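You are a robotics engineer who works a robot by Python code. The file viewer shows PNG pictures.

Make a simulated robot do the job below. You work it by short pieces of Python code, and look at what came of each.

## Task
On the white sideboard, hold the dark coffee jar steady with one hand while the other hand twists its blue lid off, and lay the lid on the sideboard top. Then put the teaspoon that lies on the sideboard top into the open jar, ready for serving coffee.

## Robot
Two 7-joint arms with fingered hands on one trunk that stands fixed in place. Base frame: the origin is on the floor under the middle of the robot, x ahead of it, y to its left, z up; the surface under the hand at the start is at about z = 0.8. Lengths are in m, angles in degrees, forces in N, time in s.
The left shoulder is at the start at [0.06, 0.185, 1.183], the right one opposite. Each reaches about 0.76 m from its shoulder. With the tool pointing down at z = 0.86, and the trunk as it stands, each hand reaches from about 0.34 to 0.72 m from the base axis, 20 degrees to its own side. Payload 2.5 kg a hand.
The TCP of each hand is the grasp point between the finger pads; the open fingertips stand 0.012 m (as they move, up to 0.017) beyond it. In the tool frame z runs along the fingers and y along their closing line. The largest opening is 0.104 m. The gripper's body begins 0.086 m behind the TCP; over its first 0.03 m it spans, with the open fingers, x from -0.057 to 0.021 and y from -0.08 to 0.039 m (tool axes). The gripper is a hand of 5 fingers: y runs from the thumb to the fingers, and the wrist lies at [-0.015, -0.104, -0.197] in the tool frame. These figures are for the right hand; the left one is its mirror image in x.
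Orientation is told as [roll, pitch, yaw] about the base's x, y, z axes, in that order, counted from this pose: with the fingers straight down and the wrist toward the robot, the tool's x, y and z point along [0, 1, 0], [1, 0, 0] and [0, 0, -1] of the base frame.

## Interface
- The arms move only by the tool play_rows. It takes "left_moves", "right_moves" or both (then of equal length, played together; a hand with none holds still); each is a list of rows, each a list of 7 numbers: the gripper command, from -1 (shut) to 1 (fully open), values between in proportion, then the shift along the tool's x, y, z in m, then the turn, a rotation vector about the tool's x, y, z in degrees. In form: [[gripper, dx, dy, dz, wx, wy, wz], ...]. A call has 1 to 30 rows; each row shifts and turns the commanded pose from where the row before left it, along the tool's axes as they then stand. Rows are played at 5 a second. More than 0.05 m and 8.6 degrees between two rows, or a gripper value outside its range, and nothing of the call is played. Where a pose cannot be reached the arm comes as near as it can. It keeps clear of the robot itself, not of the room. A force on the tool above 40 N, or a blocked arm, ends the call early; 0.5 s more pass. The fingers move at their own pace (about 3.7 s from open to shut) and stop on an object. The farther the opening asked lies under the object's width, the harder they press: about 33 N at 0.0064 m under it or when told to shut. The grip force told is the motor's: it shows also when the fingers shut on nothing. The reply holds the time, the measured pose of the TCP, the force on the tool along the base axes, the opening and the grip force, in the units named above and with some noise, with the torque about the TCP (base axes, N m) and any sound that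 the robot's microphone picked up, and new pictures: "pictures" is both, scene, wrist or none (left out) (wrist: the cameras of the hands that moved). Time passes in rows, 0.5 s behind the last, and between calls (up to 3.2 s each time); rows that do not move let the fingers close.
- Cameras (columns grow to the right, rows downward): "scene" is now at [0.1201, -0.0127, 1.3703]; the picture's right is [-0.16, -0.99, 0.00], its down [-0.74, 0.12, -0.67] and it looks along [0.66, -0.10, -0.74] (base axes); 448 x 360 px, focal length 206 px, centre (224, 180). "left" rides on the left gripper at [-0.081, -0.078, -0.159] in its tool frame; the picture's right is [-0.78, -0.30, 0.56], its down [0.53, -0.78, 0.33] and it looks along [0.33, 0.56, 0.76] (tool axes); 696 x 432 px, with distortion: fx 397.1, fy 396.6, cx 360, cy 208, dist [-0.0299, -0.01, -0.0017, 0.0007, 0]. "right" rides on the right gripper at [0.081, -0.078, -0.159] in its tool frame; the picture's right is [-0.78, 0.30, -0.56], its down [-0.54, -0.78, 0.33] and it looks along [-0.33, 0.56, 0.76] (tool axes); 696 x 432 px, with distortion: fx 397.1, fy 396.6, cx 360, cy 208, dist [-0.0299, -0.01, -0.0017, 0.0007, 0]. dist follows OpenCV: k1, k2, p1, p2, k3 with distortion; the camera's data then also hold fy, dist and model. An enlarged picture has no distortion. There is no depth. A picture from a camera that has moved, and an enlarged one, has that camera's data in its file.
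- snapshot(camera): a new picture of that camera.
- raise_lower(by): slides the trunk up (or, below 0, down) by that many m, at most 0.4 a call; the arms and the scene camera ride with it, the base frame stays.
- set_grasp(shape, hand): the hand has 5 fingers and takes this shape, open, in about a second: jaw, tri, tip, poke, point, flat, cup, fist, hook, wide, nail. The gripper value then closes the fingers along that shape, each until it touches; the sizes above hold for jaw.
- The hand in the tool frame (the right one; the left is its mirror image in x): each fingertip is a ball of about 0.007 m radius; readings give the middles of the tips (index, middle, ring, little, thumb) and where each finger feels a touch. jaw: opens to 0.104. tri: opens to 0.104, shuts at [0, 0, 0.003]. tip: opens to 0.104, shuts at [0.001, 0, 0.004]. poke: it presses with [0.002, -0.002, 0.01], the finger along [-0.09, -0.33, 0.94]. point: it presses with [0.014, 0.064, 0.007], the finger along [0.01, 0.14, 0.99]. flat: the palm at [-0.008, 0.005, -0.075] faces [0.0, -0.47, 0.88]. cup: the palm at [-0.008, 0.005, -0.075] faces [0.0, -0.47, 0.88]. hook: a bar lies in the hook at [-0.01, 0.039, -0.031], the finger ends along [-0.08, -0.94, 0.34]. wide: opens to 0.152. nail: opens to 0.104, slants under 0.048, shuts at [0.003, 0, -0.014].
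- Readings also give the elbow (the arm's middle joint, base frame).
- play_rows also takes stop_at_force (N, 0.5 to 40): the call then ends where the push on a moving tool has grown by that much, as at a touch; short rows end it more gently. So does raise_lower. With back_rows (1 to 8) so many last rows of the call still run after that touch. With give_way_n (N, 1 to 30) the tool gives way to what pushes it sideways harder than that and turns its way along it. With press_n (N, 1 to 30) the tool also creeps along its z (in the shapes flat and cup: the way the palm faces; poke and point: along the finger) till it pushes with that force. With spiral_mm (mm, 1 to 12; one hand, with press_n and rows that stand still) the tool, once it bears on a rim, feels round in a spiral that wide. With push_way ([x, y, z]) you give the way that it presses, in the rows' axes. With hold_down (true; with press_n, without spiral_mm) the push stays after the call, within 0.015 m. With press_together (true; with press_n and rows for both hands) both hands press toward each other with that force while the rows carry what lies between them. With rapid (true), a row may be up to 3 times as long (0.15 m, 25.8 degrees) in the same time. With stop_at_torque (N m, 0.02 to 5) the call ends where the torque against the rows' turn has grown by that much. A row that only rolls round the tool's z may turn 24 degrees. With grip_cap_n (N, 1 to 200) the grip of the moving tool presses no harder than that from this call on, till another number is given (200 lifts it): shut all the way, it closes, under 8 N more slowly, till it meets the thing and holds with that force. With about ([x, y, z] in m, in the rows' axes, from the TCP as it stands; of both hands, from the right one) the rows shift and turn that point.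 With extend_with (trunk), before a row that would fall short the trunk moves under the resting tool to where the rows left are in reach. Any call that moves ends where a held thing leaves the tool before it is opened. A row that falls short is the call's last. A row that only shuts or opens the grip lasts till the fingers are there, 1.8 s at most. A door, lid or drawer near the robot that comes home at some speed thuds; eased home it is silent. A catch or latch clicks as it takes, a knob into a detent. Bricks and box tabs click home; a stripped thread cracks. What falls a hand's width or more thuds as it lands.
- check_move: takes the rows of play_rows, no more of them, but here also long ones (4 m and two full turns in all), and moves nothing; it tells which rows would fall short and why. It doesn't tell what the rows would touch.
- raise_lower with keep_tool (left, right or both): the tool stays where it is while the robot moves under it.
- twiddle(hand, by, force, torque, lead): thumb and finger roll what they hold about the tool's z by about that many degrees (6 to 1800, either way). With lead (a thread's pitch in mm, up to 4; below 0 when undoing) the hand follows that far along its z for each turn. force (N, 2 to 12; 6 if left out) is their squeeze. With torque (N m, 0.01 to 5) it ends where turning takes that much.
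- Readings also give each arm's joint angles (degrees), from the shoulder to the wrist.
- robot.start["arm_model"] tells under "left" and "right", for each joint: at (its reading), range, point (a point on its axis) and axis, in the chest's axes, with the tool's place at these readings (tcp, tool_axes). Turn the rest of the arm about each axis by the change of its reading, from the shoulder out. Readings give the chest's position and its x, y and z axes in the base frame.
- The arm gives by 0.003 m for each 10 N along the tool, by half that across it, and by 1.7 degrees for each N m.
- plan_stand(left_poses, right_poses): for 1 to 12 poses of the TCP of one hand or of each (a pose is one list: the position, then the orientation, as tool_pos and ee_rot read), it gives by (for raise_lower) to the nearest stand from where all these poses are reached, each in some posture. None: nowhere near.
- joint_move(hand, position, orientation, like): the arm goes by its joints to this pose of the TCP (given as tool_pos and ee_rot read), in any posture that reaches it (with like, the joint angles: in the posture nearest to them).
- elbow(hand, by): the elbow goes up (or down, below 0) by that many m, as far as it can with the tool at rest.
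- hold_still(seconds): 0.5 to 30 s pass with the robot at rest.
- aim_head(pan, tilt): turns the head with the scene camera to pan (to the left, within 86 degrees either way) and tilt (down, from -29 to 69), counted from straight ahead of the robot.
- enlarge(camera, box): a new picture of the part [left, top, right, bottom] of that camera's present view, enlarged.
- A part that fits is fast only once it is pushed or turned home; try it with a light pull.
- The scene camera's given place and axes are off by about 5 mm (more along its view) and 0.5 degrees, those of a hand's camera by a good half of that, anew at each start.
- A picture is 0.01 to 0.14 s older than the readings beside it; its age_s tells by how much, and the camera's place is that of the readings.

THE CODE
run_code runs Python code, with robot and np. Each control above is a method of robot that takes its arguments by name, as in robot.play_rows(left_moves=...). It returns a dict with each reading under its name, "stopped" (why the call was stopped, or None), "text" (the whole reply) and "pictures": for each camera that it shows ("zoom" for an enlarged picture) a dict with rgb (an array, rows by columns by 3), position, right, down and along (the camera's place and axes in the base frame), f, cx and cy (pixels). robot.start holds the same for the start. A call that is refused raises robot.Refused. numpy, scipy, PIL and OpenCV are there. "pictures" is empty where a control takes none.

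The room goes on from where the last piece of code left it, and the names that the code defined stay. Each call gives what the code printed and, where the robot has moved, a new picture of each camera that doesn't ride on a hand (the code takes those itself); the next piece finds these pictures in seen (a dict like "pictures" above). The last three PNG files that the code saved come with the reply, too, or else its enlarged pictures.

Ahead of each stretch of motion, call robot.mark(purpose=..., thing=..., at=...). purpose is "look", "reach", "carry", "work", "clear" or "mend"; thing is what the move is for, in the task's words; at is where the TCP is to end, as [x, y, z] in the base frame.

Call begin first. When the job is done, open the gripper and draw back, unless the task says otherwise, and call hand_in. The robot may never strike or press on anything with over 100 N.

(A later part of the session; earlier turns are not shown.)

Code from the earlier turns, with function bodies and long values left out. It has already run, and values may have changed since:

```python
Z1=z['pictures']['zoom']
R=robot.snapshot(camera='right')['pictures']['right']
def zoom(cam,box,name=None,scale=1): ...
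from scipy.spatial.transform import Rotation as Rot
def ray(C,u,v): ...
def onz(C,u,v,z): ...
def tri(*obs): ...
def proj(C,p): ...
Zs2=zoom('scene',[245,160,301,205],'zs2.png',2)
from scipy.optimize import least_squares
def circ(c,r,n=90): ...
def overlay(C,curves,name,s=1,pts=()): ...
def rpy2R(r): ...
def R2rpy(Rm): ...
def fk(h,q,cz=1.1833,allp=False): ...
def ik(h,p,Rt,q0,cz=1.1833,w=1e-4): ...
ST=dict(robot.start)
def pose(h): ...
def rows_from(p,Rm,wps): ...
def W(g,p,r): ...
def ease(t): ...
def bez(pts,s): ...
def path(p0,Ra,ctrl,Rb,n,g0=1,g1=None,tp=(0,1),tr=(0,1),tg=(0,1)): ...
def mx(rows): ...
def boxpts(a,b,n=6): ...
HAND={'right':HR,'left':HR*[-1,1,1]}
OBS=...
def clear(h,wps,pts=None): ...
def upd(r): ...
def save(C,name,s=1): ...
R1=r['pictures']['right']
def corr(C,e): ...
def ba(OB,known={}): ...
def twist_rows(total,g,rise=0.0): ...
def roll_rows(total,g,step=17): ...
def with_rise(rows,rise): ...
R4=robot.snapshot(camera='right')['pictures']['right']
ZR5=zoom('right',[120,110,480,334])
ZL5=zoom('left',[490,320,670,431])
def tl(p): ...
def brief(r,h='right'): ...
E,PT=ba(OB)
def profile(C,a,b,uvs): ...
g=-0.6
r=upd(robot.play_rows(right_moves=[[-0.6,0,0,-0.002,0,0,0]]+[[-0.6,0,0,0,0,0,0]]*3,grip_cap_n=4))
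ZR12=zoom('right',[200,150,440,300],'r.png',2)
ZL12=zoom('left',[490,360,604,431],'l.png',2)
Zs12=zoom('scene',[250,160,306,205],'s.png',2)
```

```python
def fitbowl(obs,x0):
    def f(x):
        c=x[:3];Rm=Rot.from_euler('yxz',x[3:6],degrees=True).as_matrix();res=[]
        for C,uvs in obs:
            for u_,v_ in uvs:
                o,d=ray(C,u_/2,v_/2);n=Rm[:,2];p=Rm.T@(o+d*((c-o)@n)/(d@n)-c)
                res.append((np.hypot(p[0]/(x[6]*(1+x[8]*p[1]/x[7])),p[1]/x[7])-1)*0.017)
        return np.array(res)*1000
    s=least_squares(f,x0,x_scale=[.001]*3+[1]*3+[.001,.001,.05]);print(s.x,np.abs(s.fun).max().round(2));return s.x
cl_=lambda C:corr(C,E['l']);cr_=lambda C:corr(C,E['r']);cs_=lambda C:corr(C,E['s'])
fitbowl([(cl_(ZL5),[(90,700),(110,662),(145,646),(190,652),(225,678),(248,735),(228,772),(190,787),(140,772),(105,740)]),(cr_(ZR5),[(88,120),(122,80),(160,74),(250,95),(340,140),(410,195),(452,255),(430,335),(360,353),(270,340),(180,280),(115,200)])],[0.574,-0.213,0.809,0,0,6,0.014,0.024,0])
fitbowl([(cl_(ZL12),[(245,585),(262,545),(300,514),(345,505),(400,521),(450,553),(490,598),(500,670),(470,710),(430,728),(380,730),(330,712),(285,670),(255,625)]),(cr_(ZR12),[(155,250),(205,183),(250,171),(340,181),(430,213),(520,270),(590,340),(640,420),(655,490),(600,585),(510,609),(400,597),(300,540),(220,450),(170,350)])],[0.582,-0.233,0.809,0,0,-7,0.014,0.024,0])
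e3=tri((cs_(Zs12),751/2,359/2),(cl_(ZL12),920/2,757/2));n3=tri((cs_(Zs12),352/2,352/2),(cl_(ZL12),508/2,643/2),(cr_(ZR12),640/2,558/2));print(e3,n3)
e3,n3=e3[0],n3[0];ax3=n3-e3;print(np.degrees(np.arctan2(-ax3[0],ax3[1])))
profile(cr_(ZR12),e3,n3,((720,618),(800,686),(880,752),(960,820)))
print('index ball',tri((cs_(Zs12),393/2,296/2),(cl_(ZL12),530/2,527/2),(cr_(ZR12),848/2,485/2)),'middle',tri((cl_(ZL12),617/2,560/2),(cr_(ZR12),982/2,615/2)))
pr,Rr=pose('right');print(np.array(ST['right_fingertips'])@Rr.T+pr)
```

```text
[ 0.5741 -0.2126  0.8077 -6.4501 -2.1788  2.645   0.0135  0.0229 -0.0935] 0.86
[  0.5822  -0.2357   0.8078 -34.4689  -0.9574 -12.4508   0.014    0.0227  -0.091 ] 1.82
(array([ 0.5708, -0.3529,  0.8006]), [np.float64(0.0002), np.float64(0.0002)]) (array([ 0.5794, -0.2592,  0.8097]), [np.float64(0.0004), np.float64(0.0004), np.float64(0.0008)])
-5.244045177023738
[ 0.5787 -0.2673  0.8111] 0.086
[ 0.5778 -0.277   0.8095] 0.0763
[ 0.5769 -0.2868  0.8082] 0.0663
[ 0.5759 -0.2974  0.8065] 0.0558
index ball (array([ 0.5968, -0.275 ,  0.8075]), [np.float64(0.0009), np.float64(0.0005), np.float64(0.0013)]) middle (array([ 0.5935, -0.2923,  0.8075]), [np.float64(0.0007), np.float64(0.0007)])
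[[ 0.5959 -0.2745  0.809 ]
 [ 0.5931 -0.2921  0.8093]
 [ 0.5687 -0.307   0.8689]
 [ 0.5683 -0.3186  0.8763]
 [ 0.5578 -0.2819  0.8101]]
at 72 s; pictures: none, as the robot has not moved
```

```python
def fit1(C,uvs,c0,yaw,roll,pitch=-3,fix=None):
    Rm=Rot.from_euler('yxz',[roll,pitch,yaw],degrees=True).as_matrix();n=Rm[:,2];P_=[]
    for u_,v_ in uvs:
        o,d=ray(C,u_/2,v_/2);P_.append(Rm.T@(o+d*((c0-o)@n)/(d@n)-c0))
    P_=np.array(P_)*1000
    def f(x):
        p=P_[:,:2]-x[:2];return (np.hypot(p[:,0]/(x[2]*(1-0.09*p[:,1]/x[3])),p[:,1]/x[3])-1)*17
    s=least_squares(f,[0,0,14,23]);return s.x[2:].round(1),round(float(np.sqrt(np.mean(s.fun**2))),2)
A1=[(cl_(ZL5),[(90,700),(110,662),(145,646),(190,652),(225,678),(248,735),(228,772),(190,787),(140,772),(105,740)]),(cr_(ZR5),[(88,120),(122,80),(160,74),(250,95),(340,140),(410,195),(452,255),(430,335),(360,353),(270,340),(180,280),(115,200)]),(cs_(Zs2),[(136,412),(160,378),(200,355),(250,347),(300,352),(325,415),(290,441),(235,455),(180,450),(148,433)])]
A2=[(cl_(ZL12),[(245,585),(262,545),(300,514),(345,505),(400,521),(450,553),(490,598),(500,670),(470,710),(430,728),(380,730),(330,712),(285,670),(255,625)]),(cr_(ZR12),[(155,250),(205,183),(250,171),(340,181),(430,213),(520,270),(590,340),(640,420),(655,490),(600,585),(510,609),(400,597),(300,540),(220,450),(170,350)]),(cs_(Zs12),[(145,357),(165,325),(205,308),(250,304),(300,313),(335,333),(335,392),(300,413),(250,421),(200,410),(162,385)])]
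for A,c0,yaw in((A1,np.array([0.574,-0.213,0.809]),5.9),(A2,np.array([0.582,-0.236,0.809]),-5.2)):
    for roll in(-30,-20,-10,0,10,20,30): print(roll,[fit1(C,uv,c0,yaw,roll) for C,uv in A])
    print()
```

```text
-30 [(array([14.6, 23.7]), 1.88), (array([12.3, 22.9]), 0.54), (array([12. , 22.5]), 0.58)]
-20 [(array([13.9, 22.9]), 1.22), (array([12.4, 22.9]), 0.57), (array([12.5, 22.4]), 0.42)]
-10 [(array([13.7, 22.5]), 0.59), (array([12.9, 22.9]), 0.6), (array([13.4, 22.4]), 0.28)]
0 [(array([14. , 22.4]), 0.28), (array([13.9, 23. ]), 0.65), (array([14.9, 22.4]), 0.27)]
10 [(array([14.7, 22.7]), 0.89), (array([15.5, 23.1]), 0.7), (array([17.4, 22.5]), 0.5)]
20 [(array([16.1, 23.6]), 1.64), (array([18.2, 23.2]), 0.78), (array([21.7, 22.9]), 0.91)]
30 [(array([18.4, 25.1]), 2.48), (array([22.9, 23.4]), 0.91), (array([30. , 24.2]), 1.61)]

-30 [(array([14.1, 23.2]), 0.93), (array([13.7, 22.7]), 0.62), (array([13.6, 22.3]), 0.87)]
-20 [(array([13.9, 22.9]), 0.5), (array([13.8, 22.7]), 0.57), (array([14.2, 22.2]), 0.75)]
-10 [(array([14.2, 23. ]), 0.59), (array([14.4, 22.7]), 0.52), (array([15.4, 22.2]), 0.62)]
0 [(array([15.1, 23.3]), 1.12), (array([15.5, 22.7]), 0.47), (array([17.4, 22.2]), 0.49)]
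10 [(array([16.6, 24.2]), 1.79), (array([17.3, 22.7]), 0.41), (array([20.7, 22.2]), 0.41)]
20 [(array([19.1, 25.7]), 2.57), (array([20.4, 22.8]), 0.36), (array([26.5, 22.4]), 0.58)]
30 [(array([23.5, 28.7]), 3.47), (array([25.9, 23. ]), 0.35), (array([38.7, 23.2]), 1.19)]
at 72 s; pictures: none, as the robot has not moved
```

```python
u3=ax3/np.linalg.norm(ax3[:2]);SG=e3+u3*0.035;print(SG)
PIN=np.array([0.0038,-0.003,-0.011])
pts=[onz(cr_(R4),u_,v_,0.8) for u_,v_ in((404,100),(410,125),(430,147))];print(np.array(pts))
OBS['spray']=(0.675,-0.475,0.04,1.05);OBS['spray2']=(0.665,-0.53,0.04,1.05);OBS['lid2']=(0.45,-0.372,0.033,0.827);OBS['jugh']=(0.495,-0.187,0.016,0.89);OBS['tin']=(0.67,-0.11,0.05,0.916)
HN=np.vstack([boxpts([-0.058,-0.02,-0.07],[0.02,0.042,-0.02]),boxpts([-0.002,0.0,-0.045],[0.016,0.058,-0.008]),boxpts([-0.058,-0.08,-0.13],[0.024,0.042,-0.075]),boxpts([-0.01,-0.05,-0.086],[0.015,0.0,-0.007]),boxpts([-0.06,-0.149,-0.242],[0.03,-0.059,-0.152],3),boxpts([0.059,-0.1,-0.181],[0.103,-0.056,-0.137],3)])
HAND['right']=HN
def Wp(g,pin,r):
    Rm=rpy2R(r);return (g,np.array(pin,float)-Rm@PIN,Rm)
def standup(p0,yaw0,pe,yawe,rolle=-72,n=18,Ls=0.107,t0=0):
    out=[]
    for i in range(1,n+1):
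        t=ease(i/n)*0.6+0.4*i/n
        th=86*t                      # turn of the spoon from its lying pose
        h=max(0.084*np.sin(np.radians(th))+0.004*np.cos(np.radians(th)),Ls*np.sin(np.radians(th-3)))
        xy=np.array(p0[:2])*(1-t)+np.array(pe)*t
        out.append(Wp(-1,[*xy,0.8003+h],[rolle*t,0,yaw0+(yawe-yaw0)*t**1.5]))
    return out
pr,Rr=pose('right')
for pe,ye in(((0.55,-0.36),-30),((0.545,-0.38),-25),((0.53,-0.43),-10),((0.55,-0.35),-40)):
    su=standup(SG,-5.2,pe,ye)
    for yj in (10,):
        wps=[Wp(-1,[SG[0],SG[1],0.804],[0,0,-5.2])]+su+[Wp(-1,[pe[0],pe[1]+0.03,1.0],[-75,0,ye]),Wp(-1,[0.54,-0.22,1.09],[-76,0,(ye+yj)/2]),Wp(-1,[0.481,-0.077,1.085],[-76,0,yj]),Wp(-1,[0.481,-0.077,0.972],[-76,0,yj])]
        print(pe,ye,yj,clear('right',su));print(robot.check_move(right_moves=rows_from(pr,Rr,wps))['text'].split('\n')[0])
print(clear('right',wps[-4:]))
```

```text
[ 0.574 -0.318  0.804]
[[ 0.6654 -0.4158  0.8   ]
 [ 0.6412 -0.4268  0.8   ]
 [ 0.6312 -0.4528  0.8   ]]
(0.55, -0.36) -30 10 {'mug': 0.172, 'mugh': 0.21, 'jug': 0.03, 'jugh': 0.017, 'tin': 0.038, 'shaker': 0.001, 'plate': 0.146, 'jar': 0.025, 'lid': 0.019, 'kettle': 0.425, 'spray': 0.07, 'spray2': 0.11, 'lid2': 0.046, 'table': 0.001}
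every row is in reach
(0.545, -0.38) -25 10 {'mug': 0.185, 'mugh': 0.213, 'jug': 0.025, 'jugh': 0.0, 'tin': 0.054, 'shaker': 0.002, 'plate': 0.172, 'jar': 0.028, 'lid': 0.013, 'kettle': 0.444, 'spray': 0.061, 'spray2': 0.097, 'lid2': 0.042, 'table': 0.001}
every row is in reach
(0.53, -0.43) -10 10 {'mug': 0.249, 'mugh': 0.257, 'jug': -0.008, 'jugh': 0.009, 'tin': 0.123, 'shaker': 0.002, 'plate': 0.228, 'jar': 0.07, 'lid': 0.077, 'kettle': 0.509, 'spray': 0.051, 'spray2': 0.074, 'lid2': 0.034, 'table': 0.001}
every row is in reach
(0.55, -0.35) -40 10 {'mug': 0.182, 'mugh': 0.226, 'jug': 0.031, 'jugh': 0.03, 'tin': 0.017, 'shaker': -0.006, 'plate': 0.133, 'jar': 0.036, 'lid': 0.03, 'kettle': 0.422, 'spray': 0.07, 'spray2': 0.114, 'lid2': 0.048, 'table': 0.001}
right hand would fall short: row 17, 18, 19, 20 (row 17: the arm is stretched; short by 0.002 m and 3.0 degrees; another posture of the arm reaches the last pose; with extend_with the robot looks for a place from which the rows are in reach)
{'mug': 0.034, 'mugh': 0.023, 'jug': 0.096, 'jugh': 0.085, 'tin': 0.032, 'shaker': 0.067, 'plate': 0.159, 'jar': 0.033, 'lid': -0.002, 'kettle': 0.198, 'spray': 0.099, 'spray2': 0.142, 'lid2': 0.176, 'table': 0.104}
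at 72 s; pictures: scene
```

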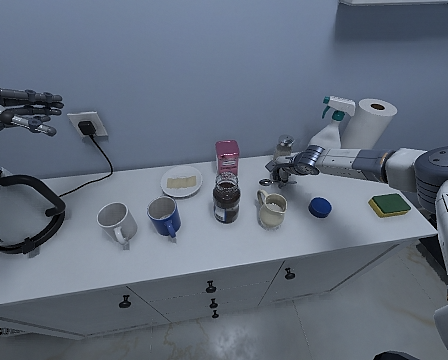

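```python
OBS['shaker']=(0.670,-0.321,0.033,0.85);OBS['shaker2']=(0.670,-0.321,0.029,0.925);OBS['spray']=(0.665,-0.45,0.036,1.0)
HAND['right']=np.vstack([HN,np.linspace([0.081,-0.078,-0.159],[0.02,-0.09,-0.18],5)])
def standup(p0,yaw0,pe,yawe,rolle=-70,n=18,Ls=0.107,kx=0.5,ky=0.8,kw=1.5):
    out=[]
    for i in range(1,n+1):
        t=ease(i/n)*0.7+0.3*i/n
        th=86*t
        h=max(0.084*np.sin(np.radians(th))+0.004*np.cos(np.radians(th)),Ls*np.sin(np.radians(th-3)))
        sx=1-(1-t)**(1/kx);sy=1-(1-t)**(1/ky)
        out.append(Wp(-1,[p0[0]+(pe[0]-p0[0])*sx,p0[1]+(pe[1]-p0[1])*sy,0.8003+h],[rolle*t,0,yaw0+(yawe-yaw0)*t**kw]))
    return out
res=[]
for x_ in(0.525,0.535,0.545):
  for y_ in(-0.37,-0.385,-0.40,-0.415):
    for ye in(-25,-30,-35):
      for kx in (0.25,0.4):
        su=standup(SG,-5.2,(x_,y_),ye,kx=kx);c=clear('right',su[5::2]+su[-1:]);c.pop('table');k=min(c,key=c.get);res.append((c[k],k,x_,y_,ye,kx))
res.sort(reverse=True)
for x in res[:10]:print(x)
_,_,x_,y_,ye,kx=res[0]
su=standup(SG,-5.2,(x_,y_),ye,kx=kx)
q=np.array(ST['right_joint angles'])
for w in su:
    q,e,er=ik('right',w[1],w[2],q);pp=fk('right',q,allp=True)[2];c=clear('right',[w]);print(q.round(0),round(e,4),pp[3].round(2),pp[5].round(3),{k:v for k,v in c.items() if v<0.035})
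```

```text
(0.011, 'jugh', 0.535, -0.415, -30, 0.4)
(0.01, 'jugh', 0.535, -0.415, -30, 0.25)
(0.01, 'jugh', 0.525, -0.415, -35, 0.4)
(0.009, 'shaker2', 0.535, -0.415, -35, 0.4)
(0.009, 'shaker2', 0.535, -0.415, -35, 0.25)
(0.009, 'jugh', 0.525, -0.415, -35, 0.25)
(0.008, 'jugh', 0.535, -0.37, -35, 0.4)
(0.007, 'jugh', 0.545, -0.37, -30, 0.4)
(0.007, 'jugh', 0.545, -0.37, -30, 0.25)
(0.007, 'jugh', 0.535, -0.37, -35, 0.25)
[  81.   45. -121.   63. -114.   24. -130.] 0.0 [ 0.26 -0.36  1.14] [ 0.47  -0.325  0.994] {'jug': 0.031, 'shaker': 0.004, 'shaker2': 0.008, 'table': 0.001}
[  82.   46. -121.   66. -119.   26. -126.] 0.0 [ 0.26 -0.37  1.15] [ 0.467 -0.321  0.999] {'jug': 0.031, 'shaker': 0.006, 'shaker2': 0.01, 'table': 0.005}
[  84.   47. -121.   68. -124.   30. -123.] 0.0 [ 0.26 -0.37  1.15] [ 0.464 -0.315  1.004] {'jug': 0.03, 'shaker': 0.01, 'shaker2': 0.014, 'table': 0.01}
[  85.   47. -122.   71. -128.   35. -120.] 0.0 [ 0.25 -0.37  1.16] [ 0.462 -0.308  1.01 ] {'jug': 0.029, 'shaker': 0.014, 'shaker2': 0.018, 'table': 0.016}
[  86.   47. -123.   74. -132.   40. -117.] 0.0 [ 0.26 -0.37  1.16] [ 0.46  -0.3    1.015] {'jug': 0.027, 'shaker': 0.019, 'lid2': 0.029, 'shaker2': 0.023, 'table': 0.022}
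[  88.   47. -124.   76. -134.   46. -116.] 0.0 [ 0.26 -0.37  1.17] [ 0.459 -0.291  1.021] {'jug': 0.024, 'jugh': 0.034, 'shaker': 0.026, 'lid2': 0.026, 'shaker2': 0.028, 'table': 0.029}
[  89.   46. -125.   77. -136.   52. -115.] 0.0 [ 0.26 -0.37  1.17] [ 0.459 -0.281  1.026] {'jug': 0.023, 'jugh': 0.033, 'lid2': 0.029, 'shaker2': 0.033}
[  91.   44. -126.   78. -137.   57. -115.] 0.0 [ 0.26 -0.36  1.17] [ 0.462 -0.271  1.03 ] {'jug': 0.02, 'jugh': 0.03, 'lid2': 0.032}
[  92.   42. -127.   77. -137.   63. -116.] 0.0 [ 0.27 -0.36  1.18] [ 0.466 -0.261  1.032] {'jug': 0.017, 'jugh': 0.025}
[  92.   40. -128.   76. -136.   68. -116.] 0.0 [ 0.28 -0.35  1.18] [ 0.471 -0.252  1.032] {'jug': 0.015, 'jugh': 0.02}
[  92.   37. -129.   73. -136.   72. -118.] 0.0 [ 0.28 -0.34  1.18] [ 0.479 -0.244  1.03 ] {'jug': 0.018, 'jugh': 0.014}
[  91.   34. -130.   69. -135.   76. -119.] 0.0 [ 0.29 -0.32  1.17] [ 0.487 -0.237  1.025] {'jug': 0.023, 'jugh': 0.011}
[  90.   31. -131.   65. -134.   79. -121.] 0.0 [ 0.3  -0.31  1.17] [ 0.496 -0.231  1.019] {'jug': 0.028, 'jugh': 0.013, 'shaker2': 0.031}
[  88.   28. -131.   60. -133.   82. -124.] 0.0 [ 0.3  -0.3   1.16] [ 0.505 -0.227  1.012] {'jug': 0.034, 'jugh': 0.015, 'shaker2': 0.026}
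[  86.   25. -132.   55. -132.   84. -126.] 0.0 [ 0.31 -0.29  1.15] [ 0.514 -0.224  1.005] {'jugh': 0.022, 'shaker2': 0.021}
[  84.   23. -132.   49. -132.   85. -128.] 0.0 [ 0.31 -0.28  1.14] [ 0.521 -0.221  0.998] {'jugh': 0.028, 'shaker2': 0.016}
[  82.   20. -133.   44. -131.   85. -131.] 0.0 [ 0.31 -0.26  1.14] [ 0.527 -0.22   0.992] {'jug': 0.034, 'jugh': 0.033, 'spray': 0.034, 'shaker2': 0.013}
[  81.   19. -133.   40. -131.   86. -132.] 0.0 [ 0.32 -0.26  1.13] [ 0.531 -0.218  0.988] {'jug': 0.03, 'spray': 0.033, 'shaker2': 0.011}
at 72 s; pictures: none, as the robot has not moved
```

```python
print('jug rim',tri((cs_(Z1),314,235),(cr_(R),164,258),(cr_(R1),368,209)))
print('jug handle top',tri((cs_(Zs2),275/2,482/2),(cr_(R1),312,198),(cr_(R),172,212)))
o,d=ray(cs_(Zs12),345/2,100/2);pr,Rr=pose('right');cpos=pr+Rr@np.array([0.081,-0.078,-0.159]);al=Rr@np.array([-0.33,0.56,0.76])
t=np.linalg.lstsq(np.c_[d,al],cpos-o,rcond=None)[0];print('cam back',t,'diag',205/2/Zs12['f']*t[0])
sph=np.array([v/np.linalg.norm(v) for v in boxpts([-1]*3,[1]*3,3) if np.linalg.norm(v)>0])
HN=np.vstack([boxpts([-0.058,-0.02,-0.07],[0.02,0.042,-0.02]),boxpts([-0.002,0.0,-0.045],[0.016,0.058,-0.008]),boxpts([-0.058,-0.08,-0.10],[0.024,0.042,-0.075]),boxpts([-0.058,-0.09,-0.13],[0.024,0.015,-0.10],4),boxpts([-0.01,-0.05,-0.086],[0.015,0.0,-0.007]),sph*0.05+[-0.015,-0.104,-0.197],sph*0.023+[0.085,-0.085,-0.168],np.linspace([0.085,-0.085,-0.168],[0.02,-0.09,-0.18],5)])
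HAND['right']=HN;OBS['jugh']=(0.493,-0.187,0.016,0.885);OBS['jug']=(0.437,-0.208,0.042,0.893)
res=[]
for x_ in(0.52,0.53,0.54):
  for y_ in(-0.36,-0.375,-0.39,-0.41):
    for ye in(-15,-22,-30):
        su=standup(SG,-5.2,(x_,y_),ye,rolle=-65,kx=0.35);c=clear('right',su[5::2]+su[-1:]);c.pop('table');k=min(c,key=c.get);res.append((c[k],k,x_,y_,ye))
res.sort(reverse=True)
for x in res[:12]:print(x)
```

```text
jug rim (array([ 0.4316, -0.2066,  0.8953]), [np.float64(0.0012), np.float64(0.0003), np.float64(0.0009)])
jug handle top (array([ 0.4846, -0.1854,  0.891 ]), [np.float64(0.0016), np.float64(0.0003), np.float64(0.0016)])
cam back [0.5656 0.0111] diag 0.03523987215823053
(0.025, 'shaker', 0.54, -0.41, -30)
(0.022, 'lid2', 0.53, -0.41, -30)
(0.022, 'jugh', 0.53, -0.36, -30)
(0.02, 'shaker2', 0.54, -0.36, -30)
(0.02, 'shaker2', 0.54, -0.39, -30)
(0.018, 'jugh', 0.53, -0.375, -30)
(0.018, 'jugh', 0.53, -0.39, -30)
(0.017, 'shaker2', 0.54, -0.375, -30)
(0.016, 'jugh', 0.52, -0.41, -30)
(0.014, 'jugh', 0.52, -0.36, -30)
(0.013, 'jugh', 0.54, -0.41, -22)
(0.01, 'jugh', 0.52, -0.375, -30)
at 72 s; pictures: none, as the robot has not moved
```

```python
OBS['jugh']=(0.487,-0.186,0.02,0.895);OBS['jug']=(0.432,-0.207,0.04,0.898)
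pr,Rr=pose('right')
for pe,ye in(((0.54,-0.405),-31),((0.535,-0.36),-31)):
    su=standup(SG,-5.2,pe,ye,rolle=-65,kx=0.35);print(clear('right',su[5:]))
    wps=[Wp(-1,[SG[0],SG[1],0.804],[0,0,-5.2])]+su+[Wp(-1,[pe[0]-0.005,pe[1],0.95],[-72,0,ye+3]),Wp(-1,[pe[0]-0.01,pe[1]+0.05,1.03],[-76,0,-20]),Wp(-1,[0.54,-0.22,1.09],[-76,0,-5]),Wp(-1,[0.481,-0.077,1.085],[-76,0,12]),Wp(-1,[0.481,-0.077,0.972],[-76,0,12])]
    print(robot.check_move(right_moves=rows_from(pr,Rr,wps))['text'].split('\n')[0])
RS=rpy2R([0,0,-5.2])
robot.mark(purpose='mend',thing='teaspoon',at=[0.574,-0.32,0.794])
wr=path(pr,Rr,[pr+[0,0,0.03],[0.553,-0.315,0.835]],RS,6,g0=-0.6,g1=-0.1,tg=(0.4,1))
r=upd(robot.play_rows(right_moves=rows_from(pr,Rr,wr),grip_cap_n=200))
r=upd(robot.set_grasp(shape='nail',hand='right'))
pr,Rr=pose('right');g=-0.66
wr=path(pr,Rr,[[0.568,-0.3205,0.825],[0.569,-0.3205,0.806]],RS,16,g0=g,tp=(0.2,1))
r=upd(robot.play_rows(right_moves=rows_from(pr,Rr,wr)));brief(r)
ZR13=zoom('right',[120,110,480,334]);ZL13=zoom('left',[490,350,620,431],'l.png',2)
pr,Rr=pose('right');tips=np.array(ST['right_fingertips'])@Rr.T+pr
overlay(cr_(ZR13),[np.array([e3,SG,n3])],'r.png',2,pts=[SG,tips[0],tips[4]])
```

```text
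{'mug': 0.245, 'mugh': 0.269, 'jug': 0.046, 'jugh': 0.024, 'tin': 0.078, 'shaker': 0.024, 'plate': 0.196, 'jar': 0.068, 'lid': 0.072, 'kettle': 0.502, 'spray': 0.033, 'spray2': 0.077, 'lid2': 0.027, 'shaker2': 0.026, 'table': 0.03}
every row is in reach
{'mug': 0.209, 'mugh': 0.237, 'jug': 0.041, 'jugh': 0.023, 'tin': 0.055, 'shaker': 0.024, 'plate': 0.158, 'jar': 0.035, 'lid': 0.039, 'kettle': 0.456, 'spray': 0.061, 'spray2': 0.116, 'lid2': 0.031, 'shaker2': 0.023, 'table': 0.03}
every row is in reach
time_s: 80.3
right_tool_pos: [0.5688, -0.3219, 0.8058]
right_ee_rot: [0.3, 0.1, -5.3]
right_force: [-0.3, -0.5, 0.4]
right_wrist_torque: [-0.02, 0.02, 0.01]
right_grip_width: 0.0175
right_finger_force: 0.0
right_shape: nail
right_fingertips: [[0.0037, 0.0159, -0.014], [-0.0087, -0.0046, -0.047], [-0.0248, -0.0072, -0.0558], [-0.0364, -0.0073, -0.0619], [0.0034, -0.017, -0.0153]]
right_joint angles: [82.5, 47.5, -120.2, 66.6, -113.2, 24.2, -130.3]
right_elbow: [0.2526, -0.3733, 1.1483]
right joints allow a turn about the tool's z of: [80.0, 0.0]
chest position: [-0.0007, 0.0002, 1.1829]
at 80 s; pictures: scene, l.png, r.png
```

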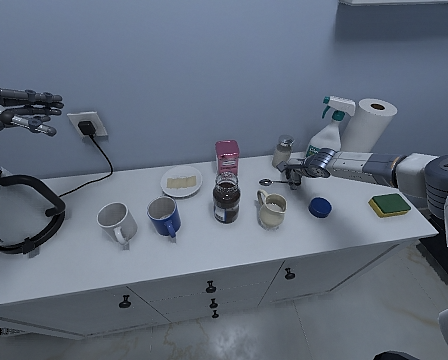

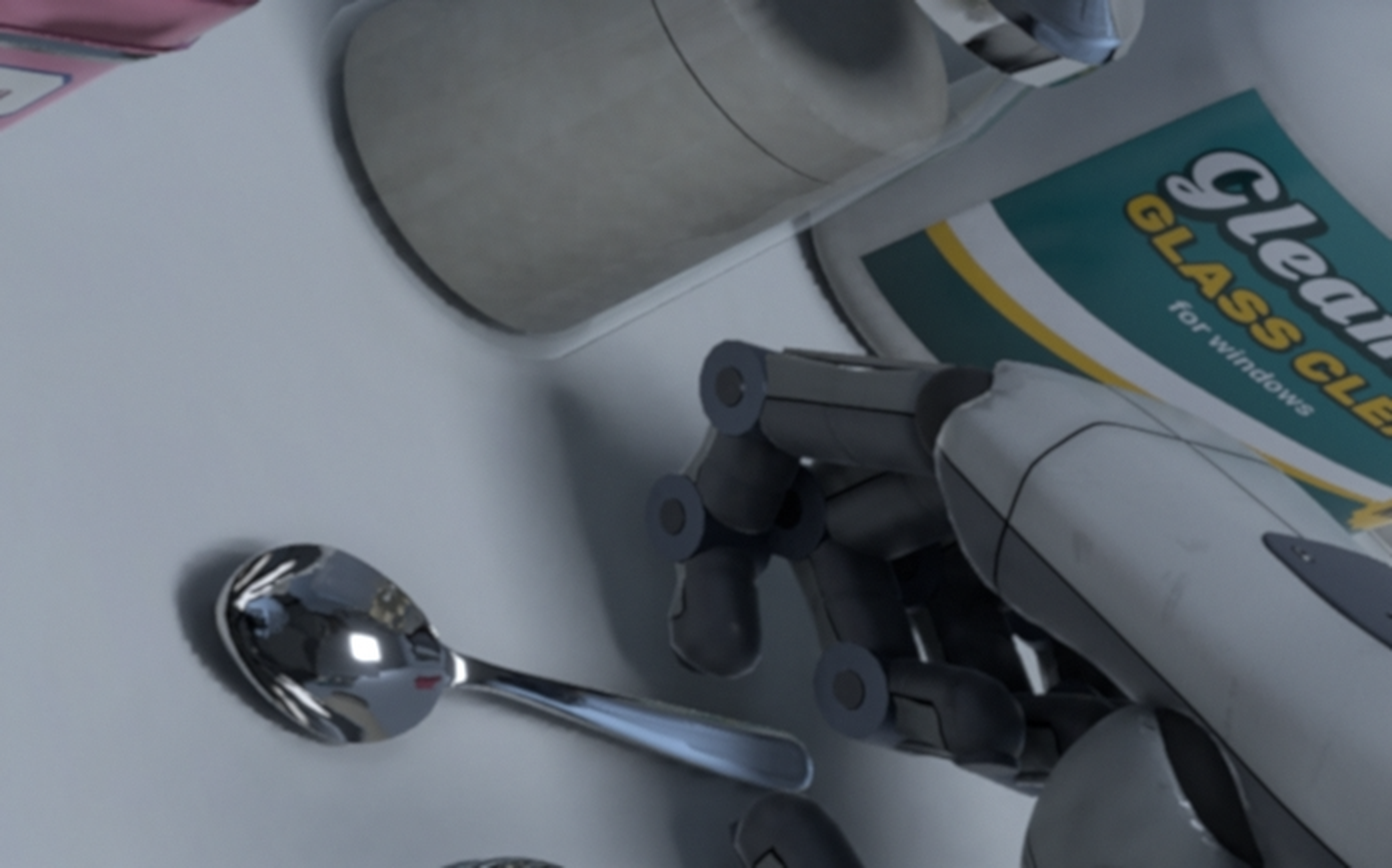

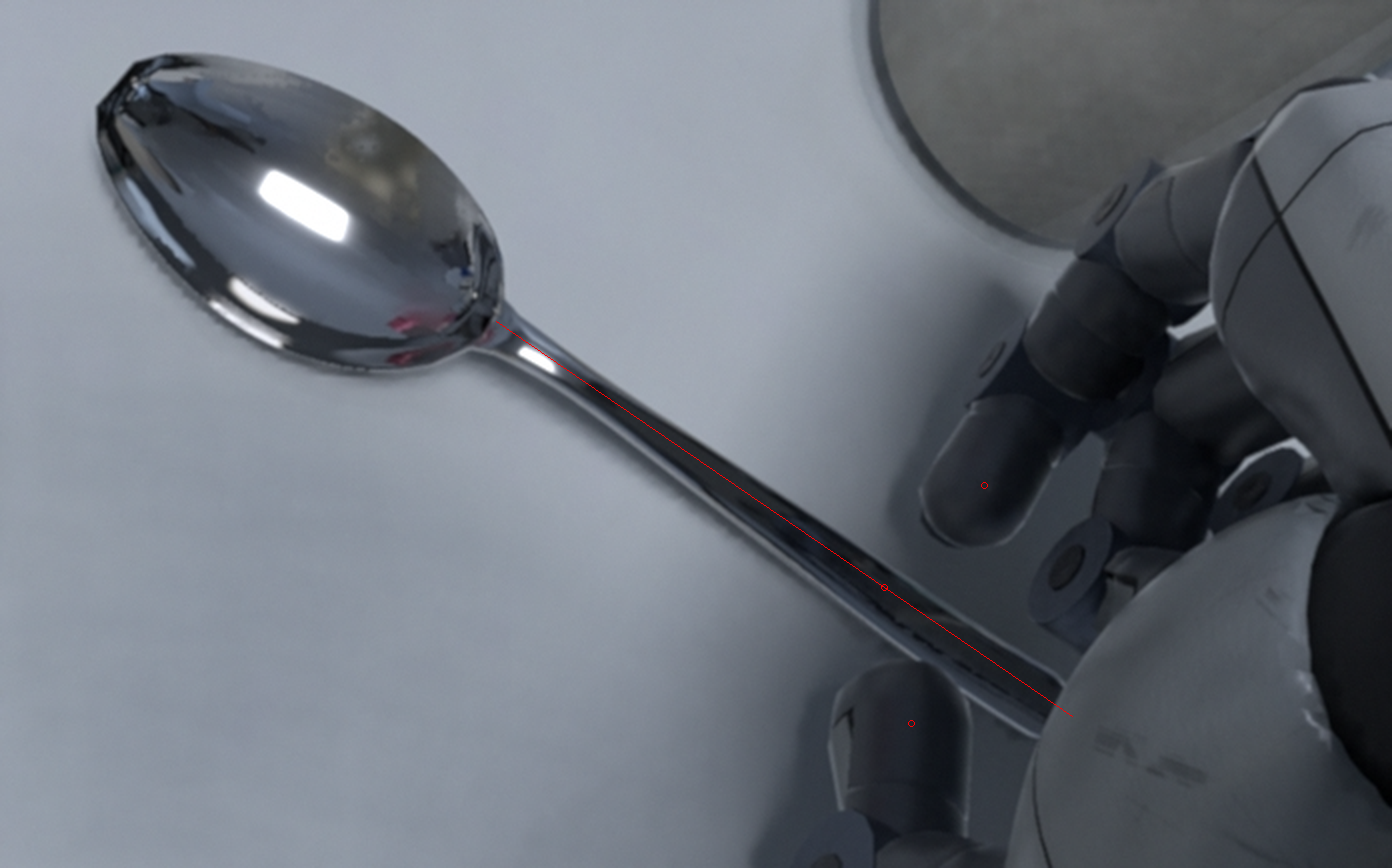

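```python
pr,Rr=pose('right')
wr=path(pr,Rr,[[0.5732,-0.3205,0.803],[0.5732,-0.3205,0.7975]],RS,3,g0=g)
r=upd(robot.play_rows(right_moves=rows_from(pr,Rr,wr)))
r=upd(robot.play_rows(right_moves=[[g,0,0,0,0,0,0]]*5,press_n=3));print(r['right_tool_pos'],r['right_force'],r.get('right_touch'))
if r['right_force'][2]>1.5 and r['right_tool_pos'][2]<0.7948:
    r=upd(robot.play_rows(right_moves=[[-1,0,0,0,0,0,0]]*4,press_n=3,grip_cap_n=5.5));brief(r)
ZR14=zoom('right',[120,110,480,334],'r.png',2);ZL14=zoom('left',[490,350,620,431],'l.png',2)
```

```text
[0.5741, -0.3203, 0.7936] [-1.0, 0.5, 3.5] [[0.0067, 0.0119, -0.0063], None, None, None, [0.0015, -0.0165, -0.0074]]
time_s: 84.5
right_tool_pos: [0.5737, -0.3199, 0.7932]
right_ee_rot: [-0.3, -0.4, -5.3]
right_force: [0.4, -1.4, 3.1]
right_mean force: [0.29, 0.4, 2.46]
right_wrist_torque: [0.01, -0.01, 0.03]
right_grip_width: 0.0048
right_finger_force: 5.0
right_shape: nail
right_fingertips: [[0.004, 0.0068, -0.0153], [-0.0088, -0.0041, -0.0547], [-0.0261, -0.0065, -0.0622], [-0.0362, -0.0076, -0.068], [0.0015, -0.0099, -0.0161]]
right_touch: [[0.0049, 0.0037, -0.0115], -, -, -, [0.0028, -0.0061, -0.0124]]
right_joint angles: [80.1, 45.2, -119.9, 63.2, -114.5, 22.7, -129.0]
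right_elbow: [0.2585, -0.3638, 1.1388]
right joints allow a turn about the tool's z of: [80.0, 0.0]
chest position: [-0.0009, 0.0003, 1.1829]
at 85 s; pictures: scene, r.png, l.png
```

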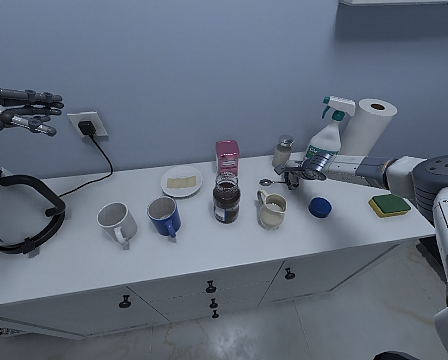

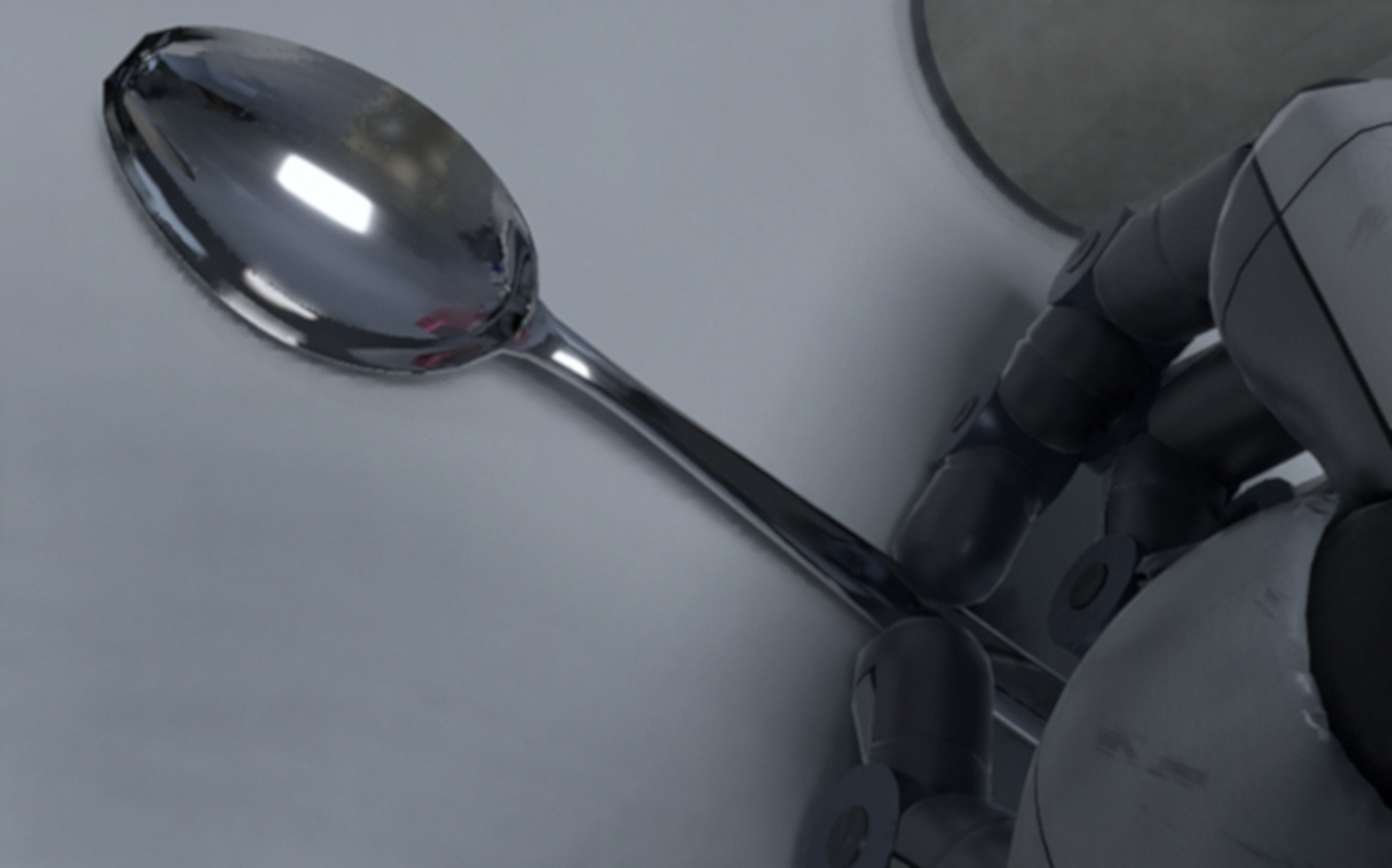

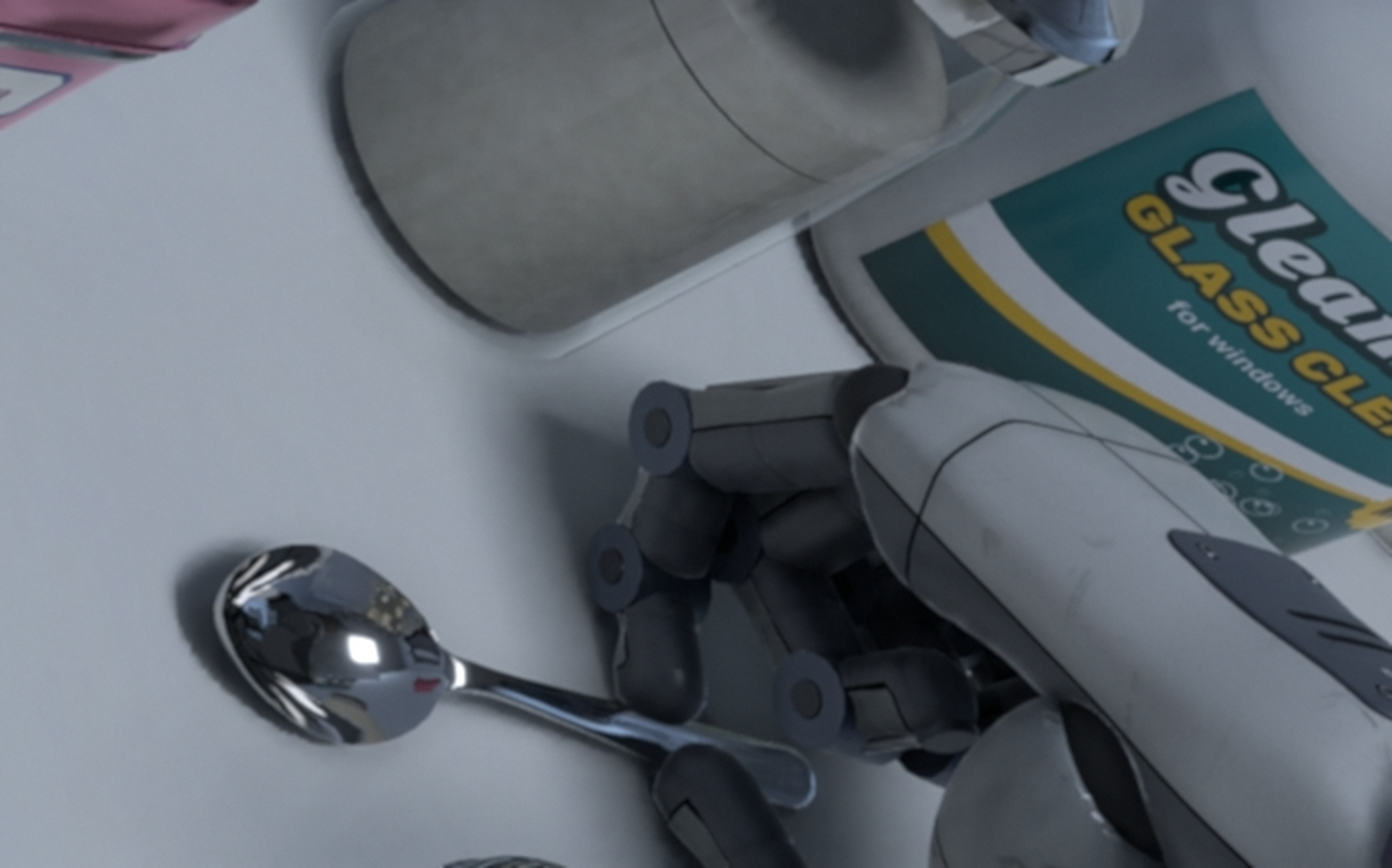

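```python
pr,Rr=pose('right');PIN=np.array([0.0038,-0.002,-0.011]);p0=pr+Rr@PIN;print(p0)
su=standup(p0,-5.3,(0.54,-0.40),-31,rolle=-66,kx=0.4,n=20)
su=[(g_,p_+[0,0,0.001],R_) for g_,p_,R_ in su]
rows=rows_from(pr,Rr,su);print(mx(rows),clear('right',su[6:]))
robot.mark(purpose='carry',thing='teaspoon',at=[0.54,-0.41,0.905])
r=upd(robot.play_rows(right_moves=rows[:8]));brief(r)
ZR15=zoom('right',[120,110,480,334],'r.png',2);Zs15=zoom('scene',[230,130,350,226],'s.png',2)
```

```text
[ 0.572  -0.3159  0.8042]
(np.float64(0.0123), np.float64(4.83)) {'mug': 0.24, 'mugh': 0.264, 'jug': 0.045, 'jugh': 0.022, 'tin': 0.076, 'shaker': 0.026, 'plate': 0.191, 'jar': 0.063, 'lid': 0.067, 'kettle': 0.495, 'spray': 0.037, 'spray2': 0.082, 'lid2': 0.029, 'shaker2': 0.023, 'table': 0.034}
time_s: 86.5
right_tool_pos: [0.5518, -0.3593, 0.8436]
right_ee_rot: [-24.1, -0.1, -10.6]
right_force: [-0.1, -0.2, -0.4]
right_wrist_torque: [0.01, 0.04, 0.02]
right_grip_width: 0.0037
right_finger_force: 5.2
right_shape: nail
right_fingertips: [[0.0041, 0.0059, -0.0145], [-0.0093, -0.0037, -0.0566], [-0.0246, -0.0062, -0.0629], [-0.0368, -0.0059, -0.069], [0.0015, -0.0099, -0.0161]]
right_touch: [[0.0039, 0.0011, -0.0123], -, -, -, [0.0008, -0.0056, -0.0099]]
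right_joint angles: [89.2, 45.5, -123.5, 77.2, -135.6, 52.5, -115.4]
right_elbow: [0.2598, -0.3657, 1.1676]
right joints allow a turn about the tool's z of: [70.0, -30.0]
chest position: [-0.0007, 0.0003, 1.1829]
at 86 s; pictures: scene, r.png, s.png
```

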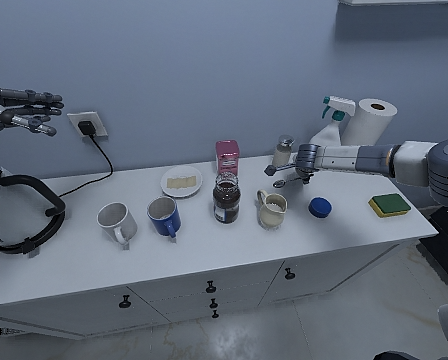

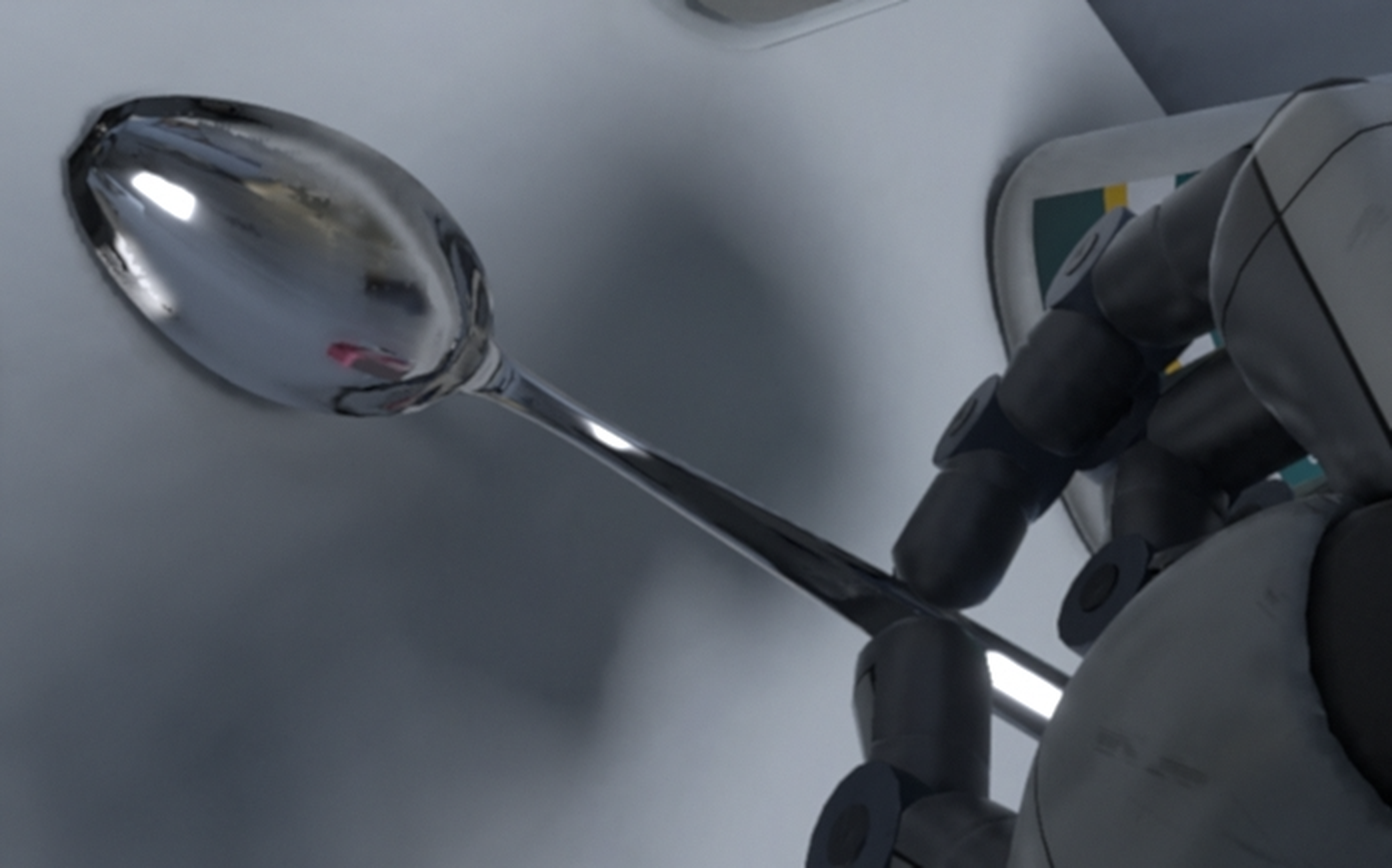

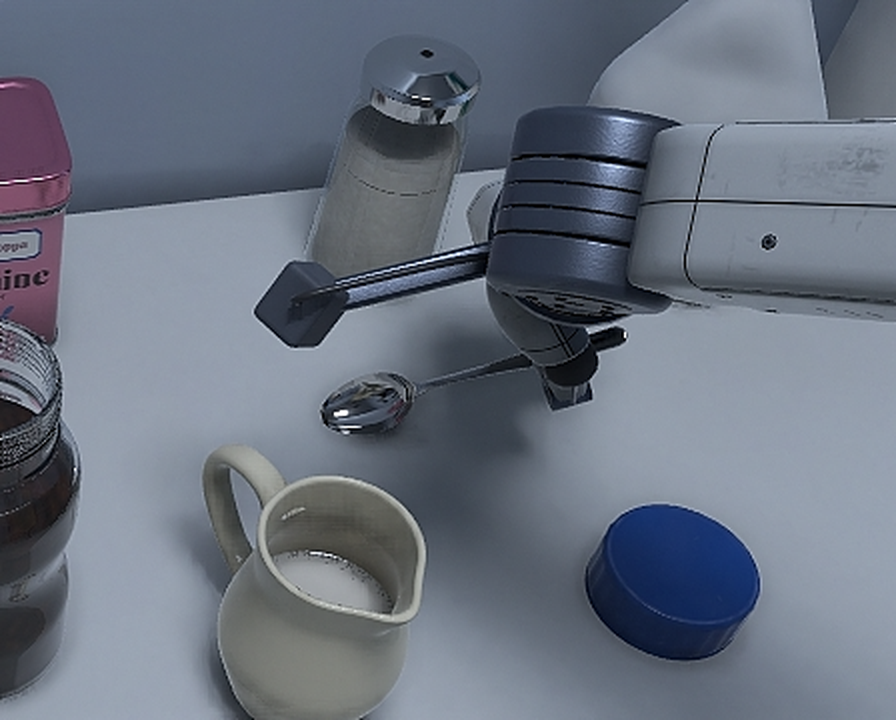

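```python
pe=su[-1][1]+su[-1][2]@PIN;print(pe)
ext=[Wp(-1,pe+[-0.001,0,0.004],[-69,0,-31]),Wp(-1,pe+[-0.002,0,0.009],[-72,0,-31]),Wp(-1,pe+[-0.003,0,0.012],[-74,0,-31])]
print(clear('right',ext))
rows2=rows[8:]+rows_from(su[-1][1],su[-1][2],ext)
r=upd(robot.play_rows(right_moves=rows2));brief(r)
ZR16=zoom('right',[100,110,480,346],'r.png',2);Zs16=zoom('scene',[220,115,360,227],'s.png',2)
```

```text
[ 0.54   -0.4     0.9075]
{'mug': 0.233, 'mugh': 0.264, 'jug': 0.061, 'jugh': 0.03, 'tin': 0.077, 'shaker': 0.076, 'plate': 0.19, 'jar': 0.067, 'lid': 0.062, 'kettle': 0.485, 'spray': 0.038, 'spray2': 0.082, 'lid2': 0.074, 'shaker2': 0.024, 'table': 0.061}
time_s: 89.9
right_tool_pos: [0.5338, -0.41, 0.9173]
right_ee_rot: [-74.1, 0.3, -30.9]
right_force: [0.5, 0.7, -0.1]
right_wrist_torque: [0.0, -0.02, 0.0]
right_grip_width: 0.0024
right_finger_force: 5.6
right_shape: nail
right_fingertips: [[0.0054, 0.0051, -0.0145], [-0.0093, -0.0037, -0.0566], [-0.0257, -0.0052, -0.0624], [-0.0368, -0.0059, -0.069], [0.0033, -0.011, -0.015]]
right_touch: [[0.0035, 0.0014, -0.0123], -, -, -, [0.0039, -0.0066, -0.008]]
right_joint angles: [78.3, 14.3, -130.3, 33.8, -133.4, 88.9, -137.4]
right_elbow: [0.3182, -0.2363, 1.1146]
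right joints allow a turn about the tool's z of: [10.0, -30.0]
chest position: [-0.0006, 0.0002, 1.1832]
at 90 s; pictures: scene, r.png, s.png
```

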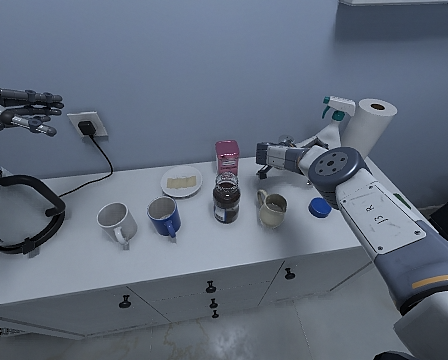

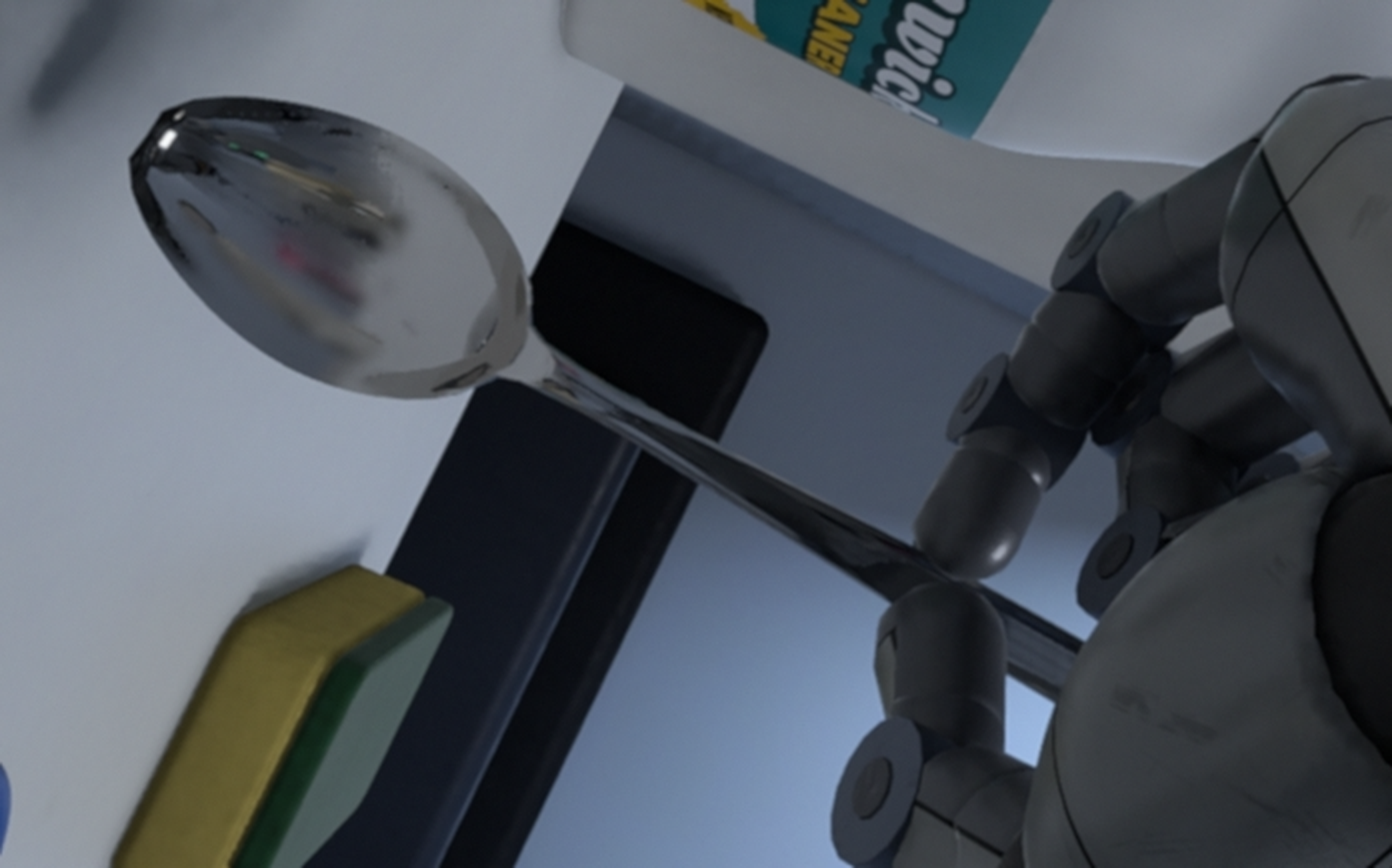

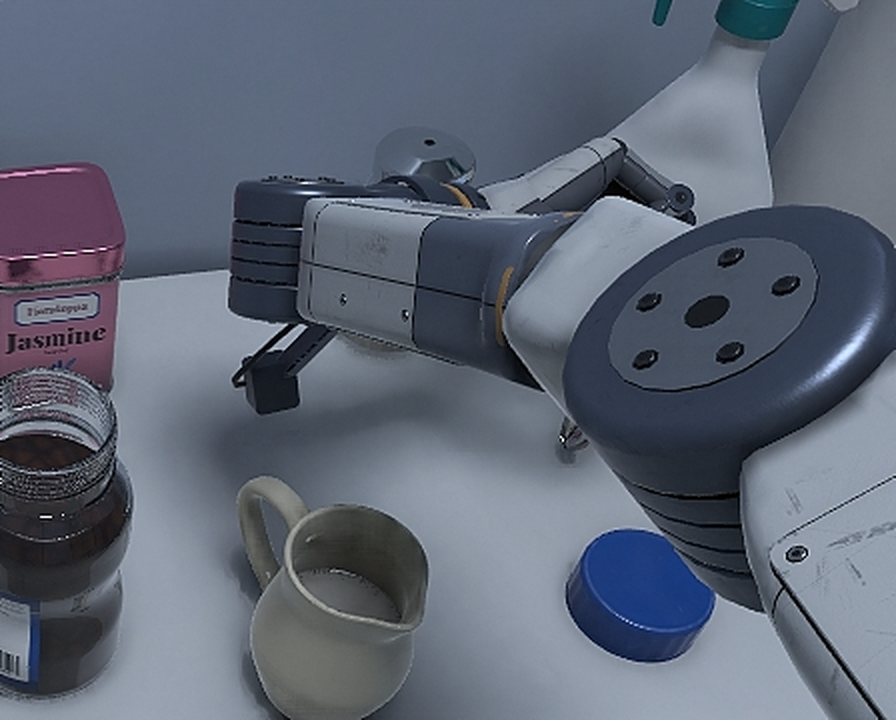

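```python
pr,Rr=pose('right');PIN=np.array([0.0037,-0.0026,-0.0102])
def tip_tool(C,u_,v_,Ls=0.1035):
    pr,Rr=pose('right');o,d=ray(cr_(C),u_,v_);o=Rr.T@(o-pr)-PIN;d=Rr.T@d
    b=o@d;t=-b+np.sqrt(b*b-(o@o-Ls*Ls));return o+t*d+PIN,o+(-b-np.sqrt(b*b-(o@o-Ls*Ls)))*d+PIN,o+d*(-o[1]/d[1])+PIN
print(tip_tool(ZR16,147/2,133/2))
t3=tri((cr_(ZR16),147/2,133/2),(cs_(Zs16),568/2,451/2));print(t3,Rr.T@(t3[0]-pr))
```

```text
(array([ 0.1071, -0.0029, -0.0051]), array([ 0.1   , -0.0216, -0.0429]), array([ 0.1072, -0.0026, -0.0046]))
(array([ 0.5466, -0.3849,  0.811 ]), [np.float64(0.0025), np.float64(0.0025)]) [ 0.1099 -0.0014  0.0021]
at 90 s; pictures: none, as the robot has not moved
```

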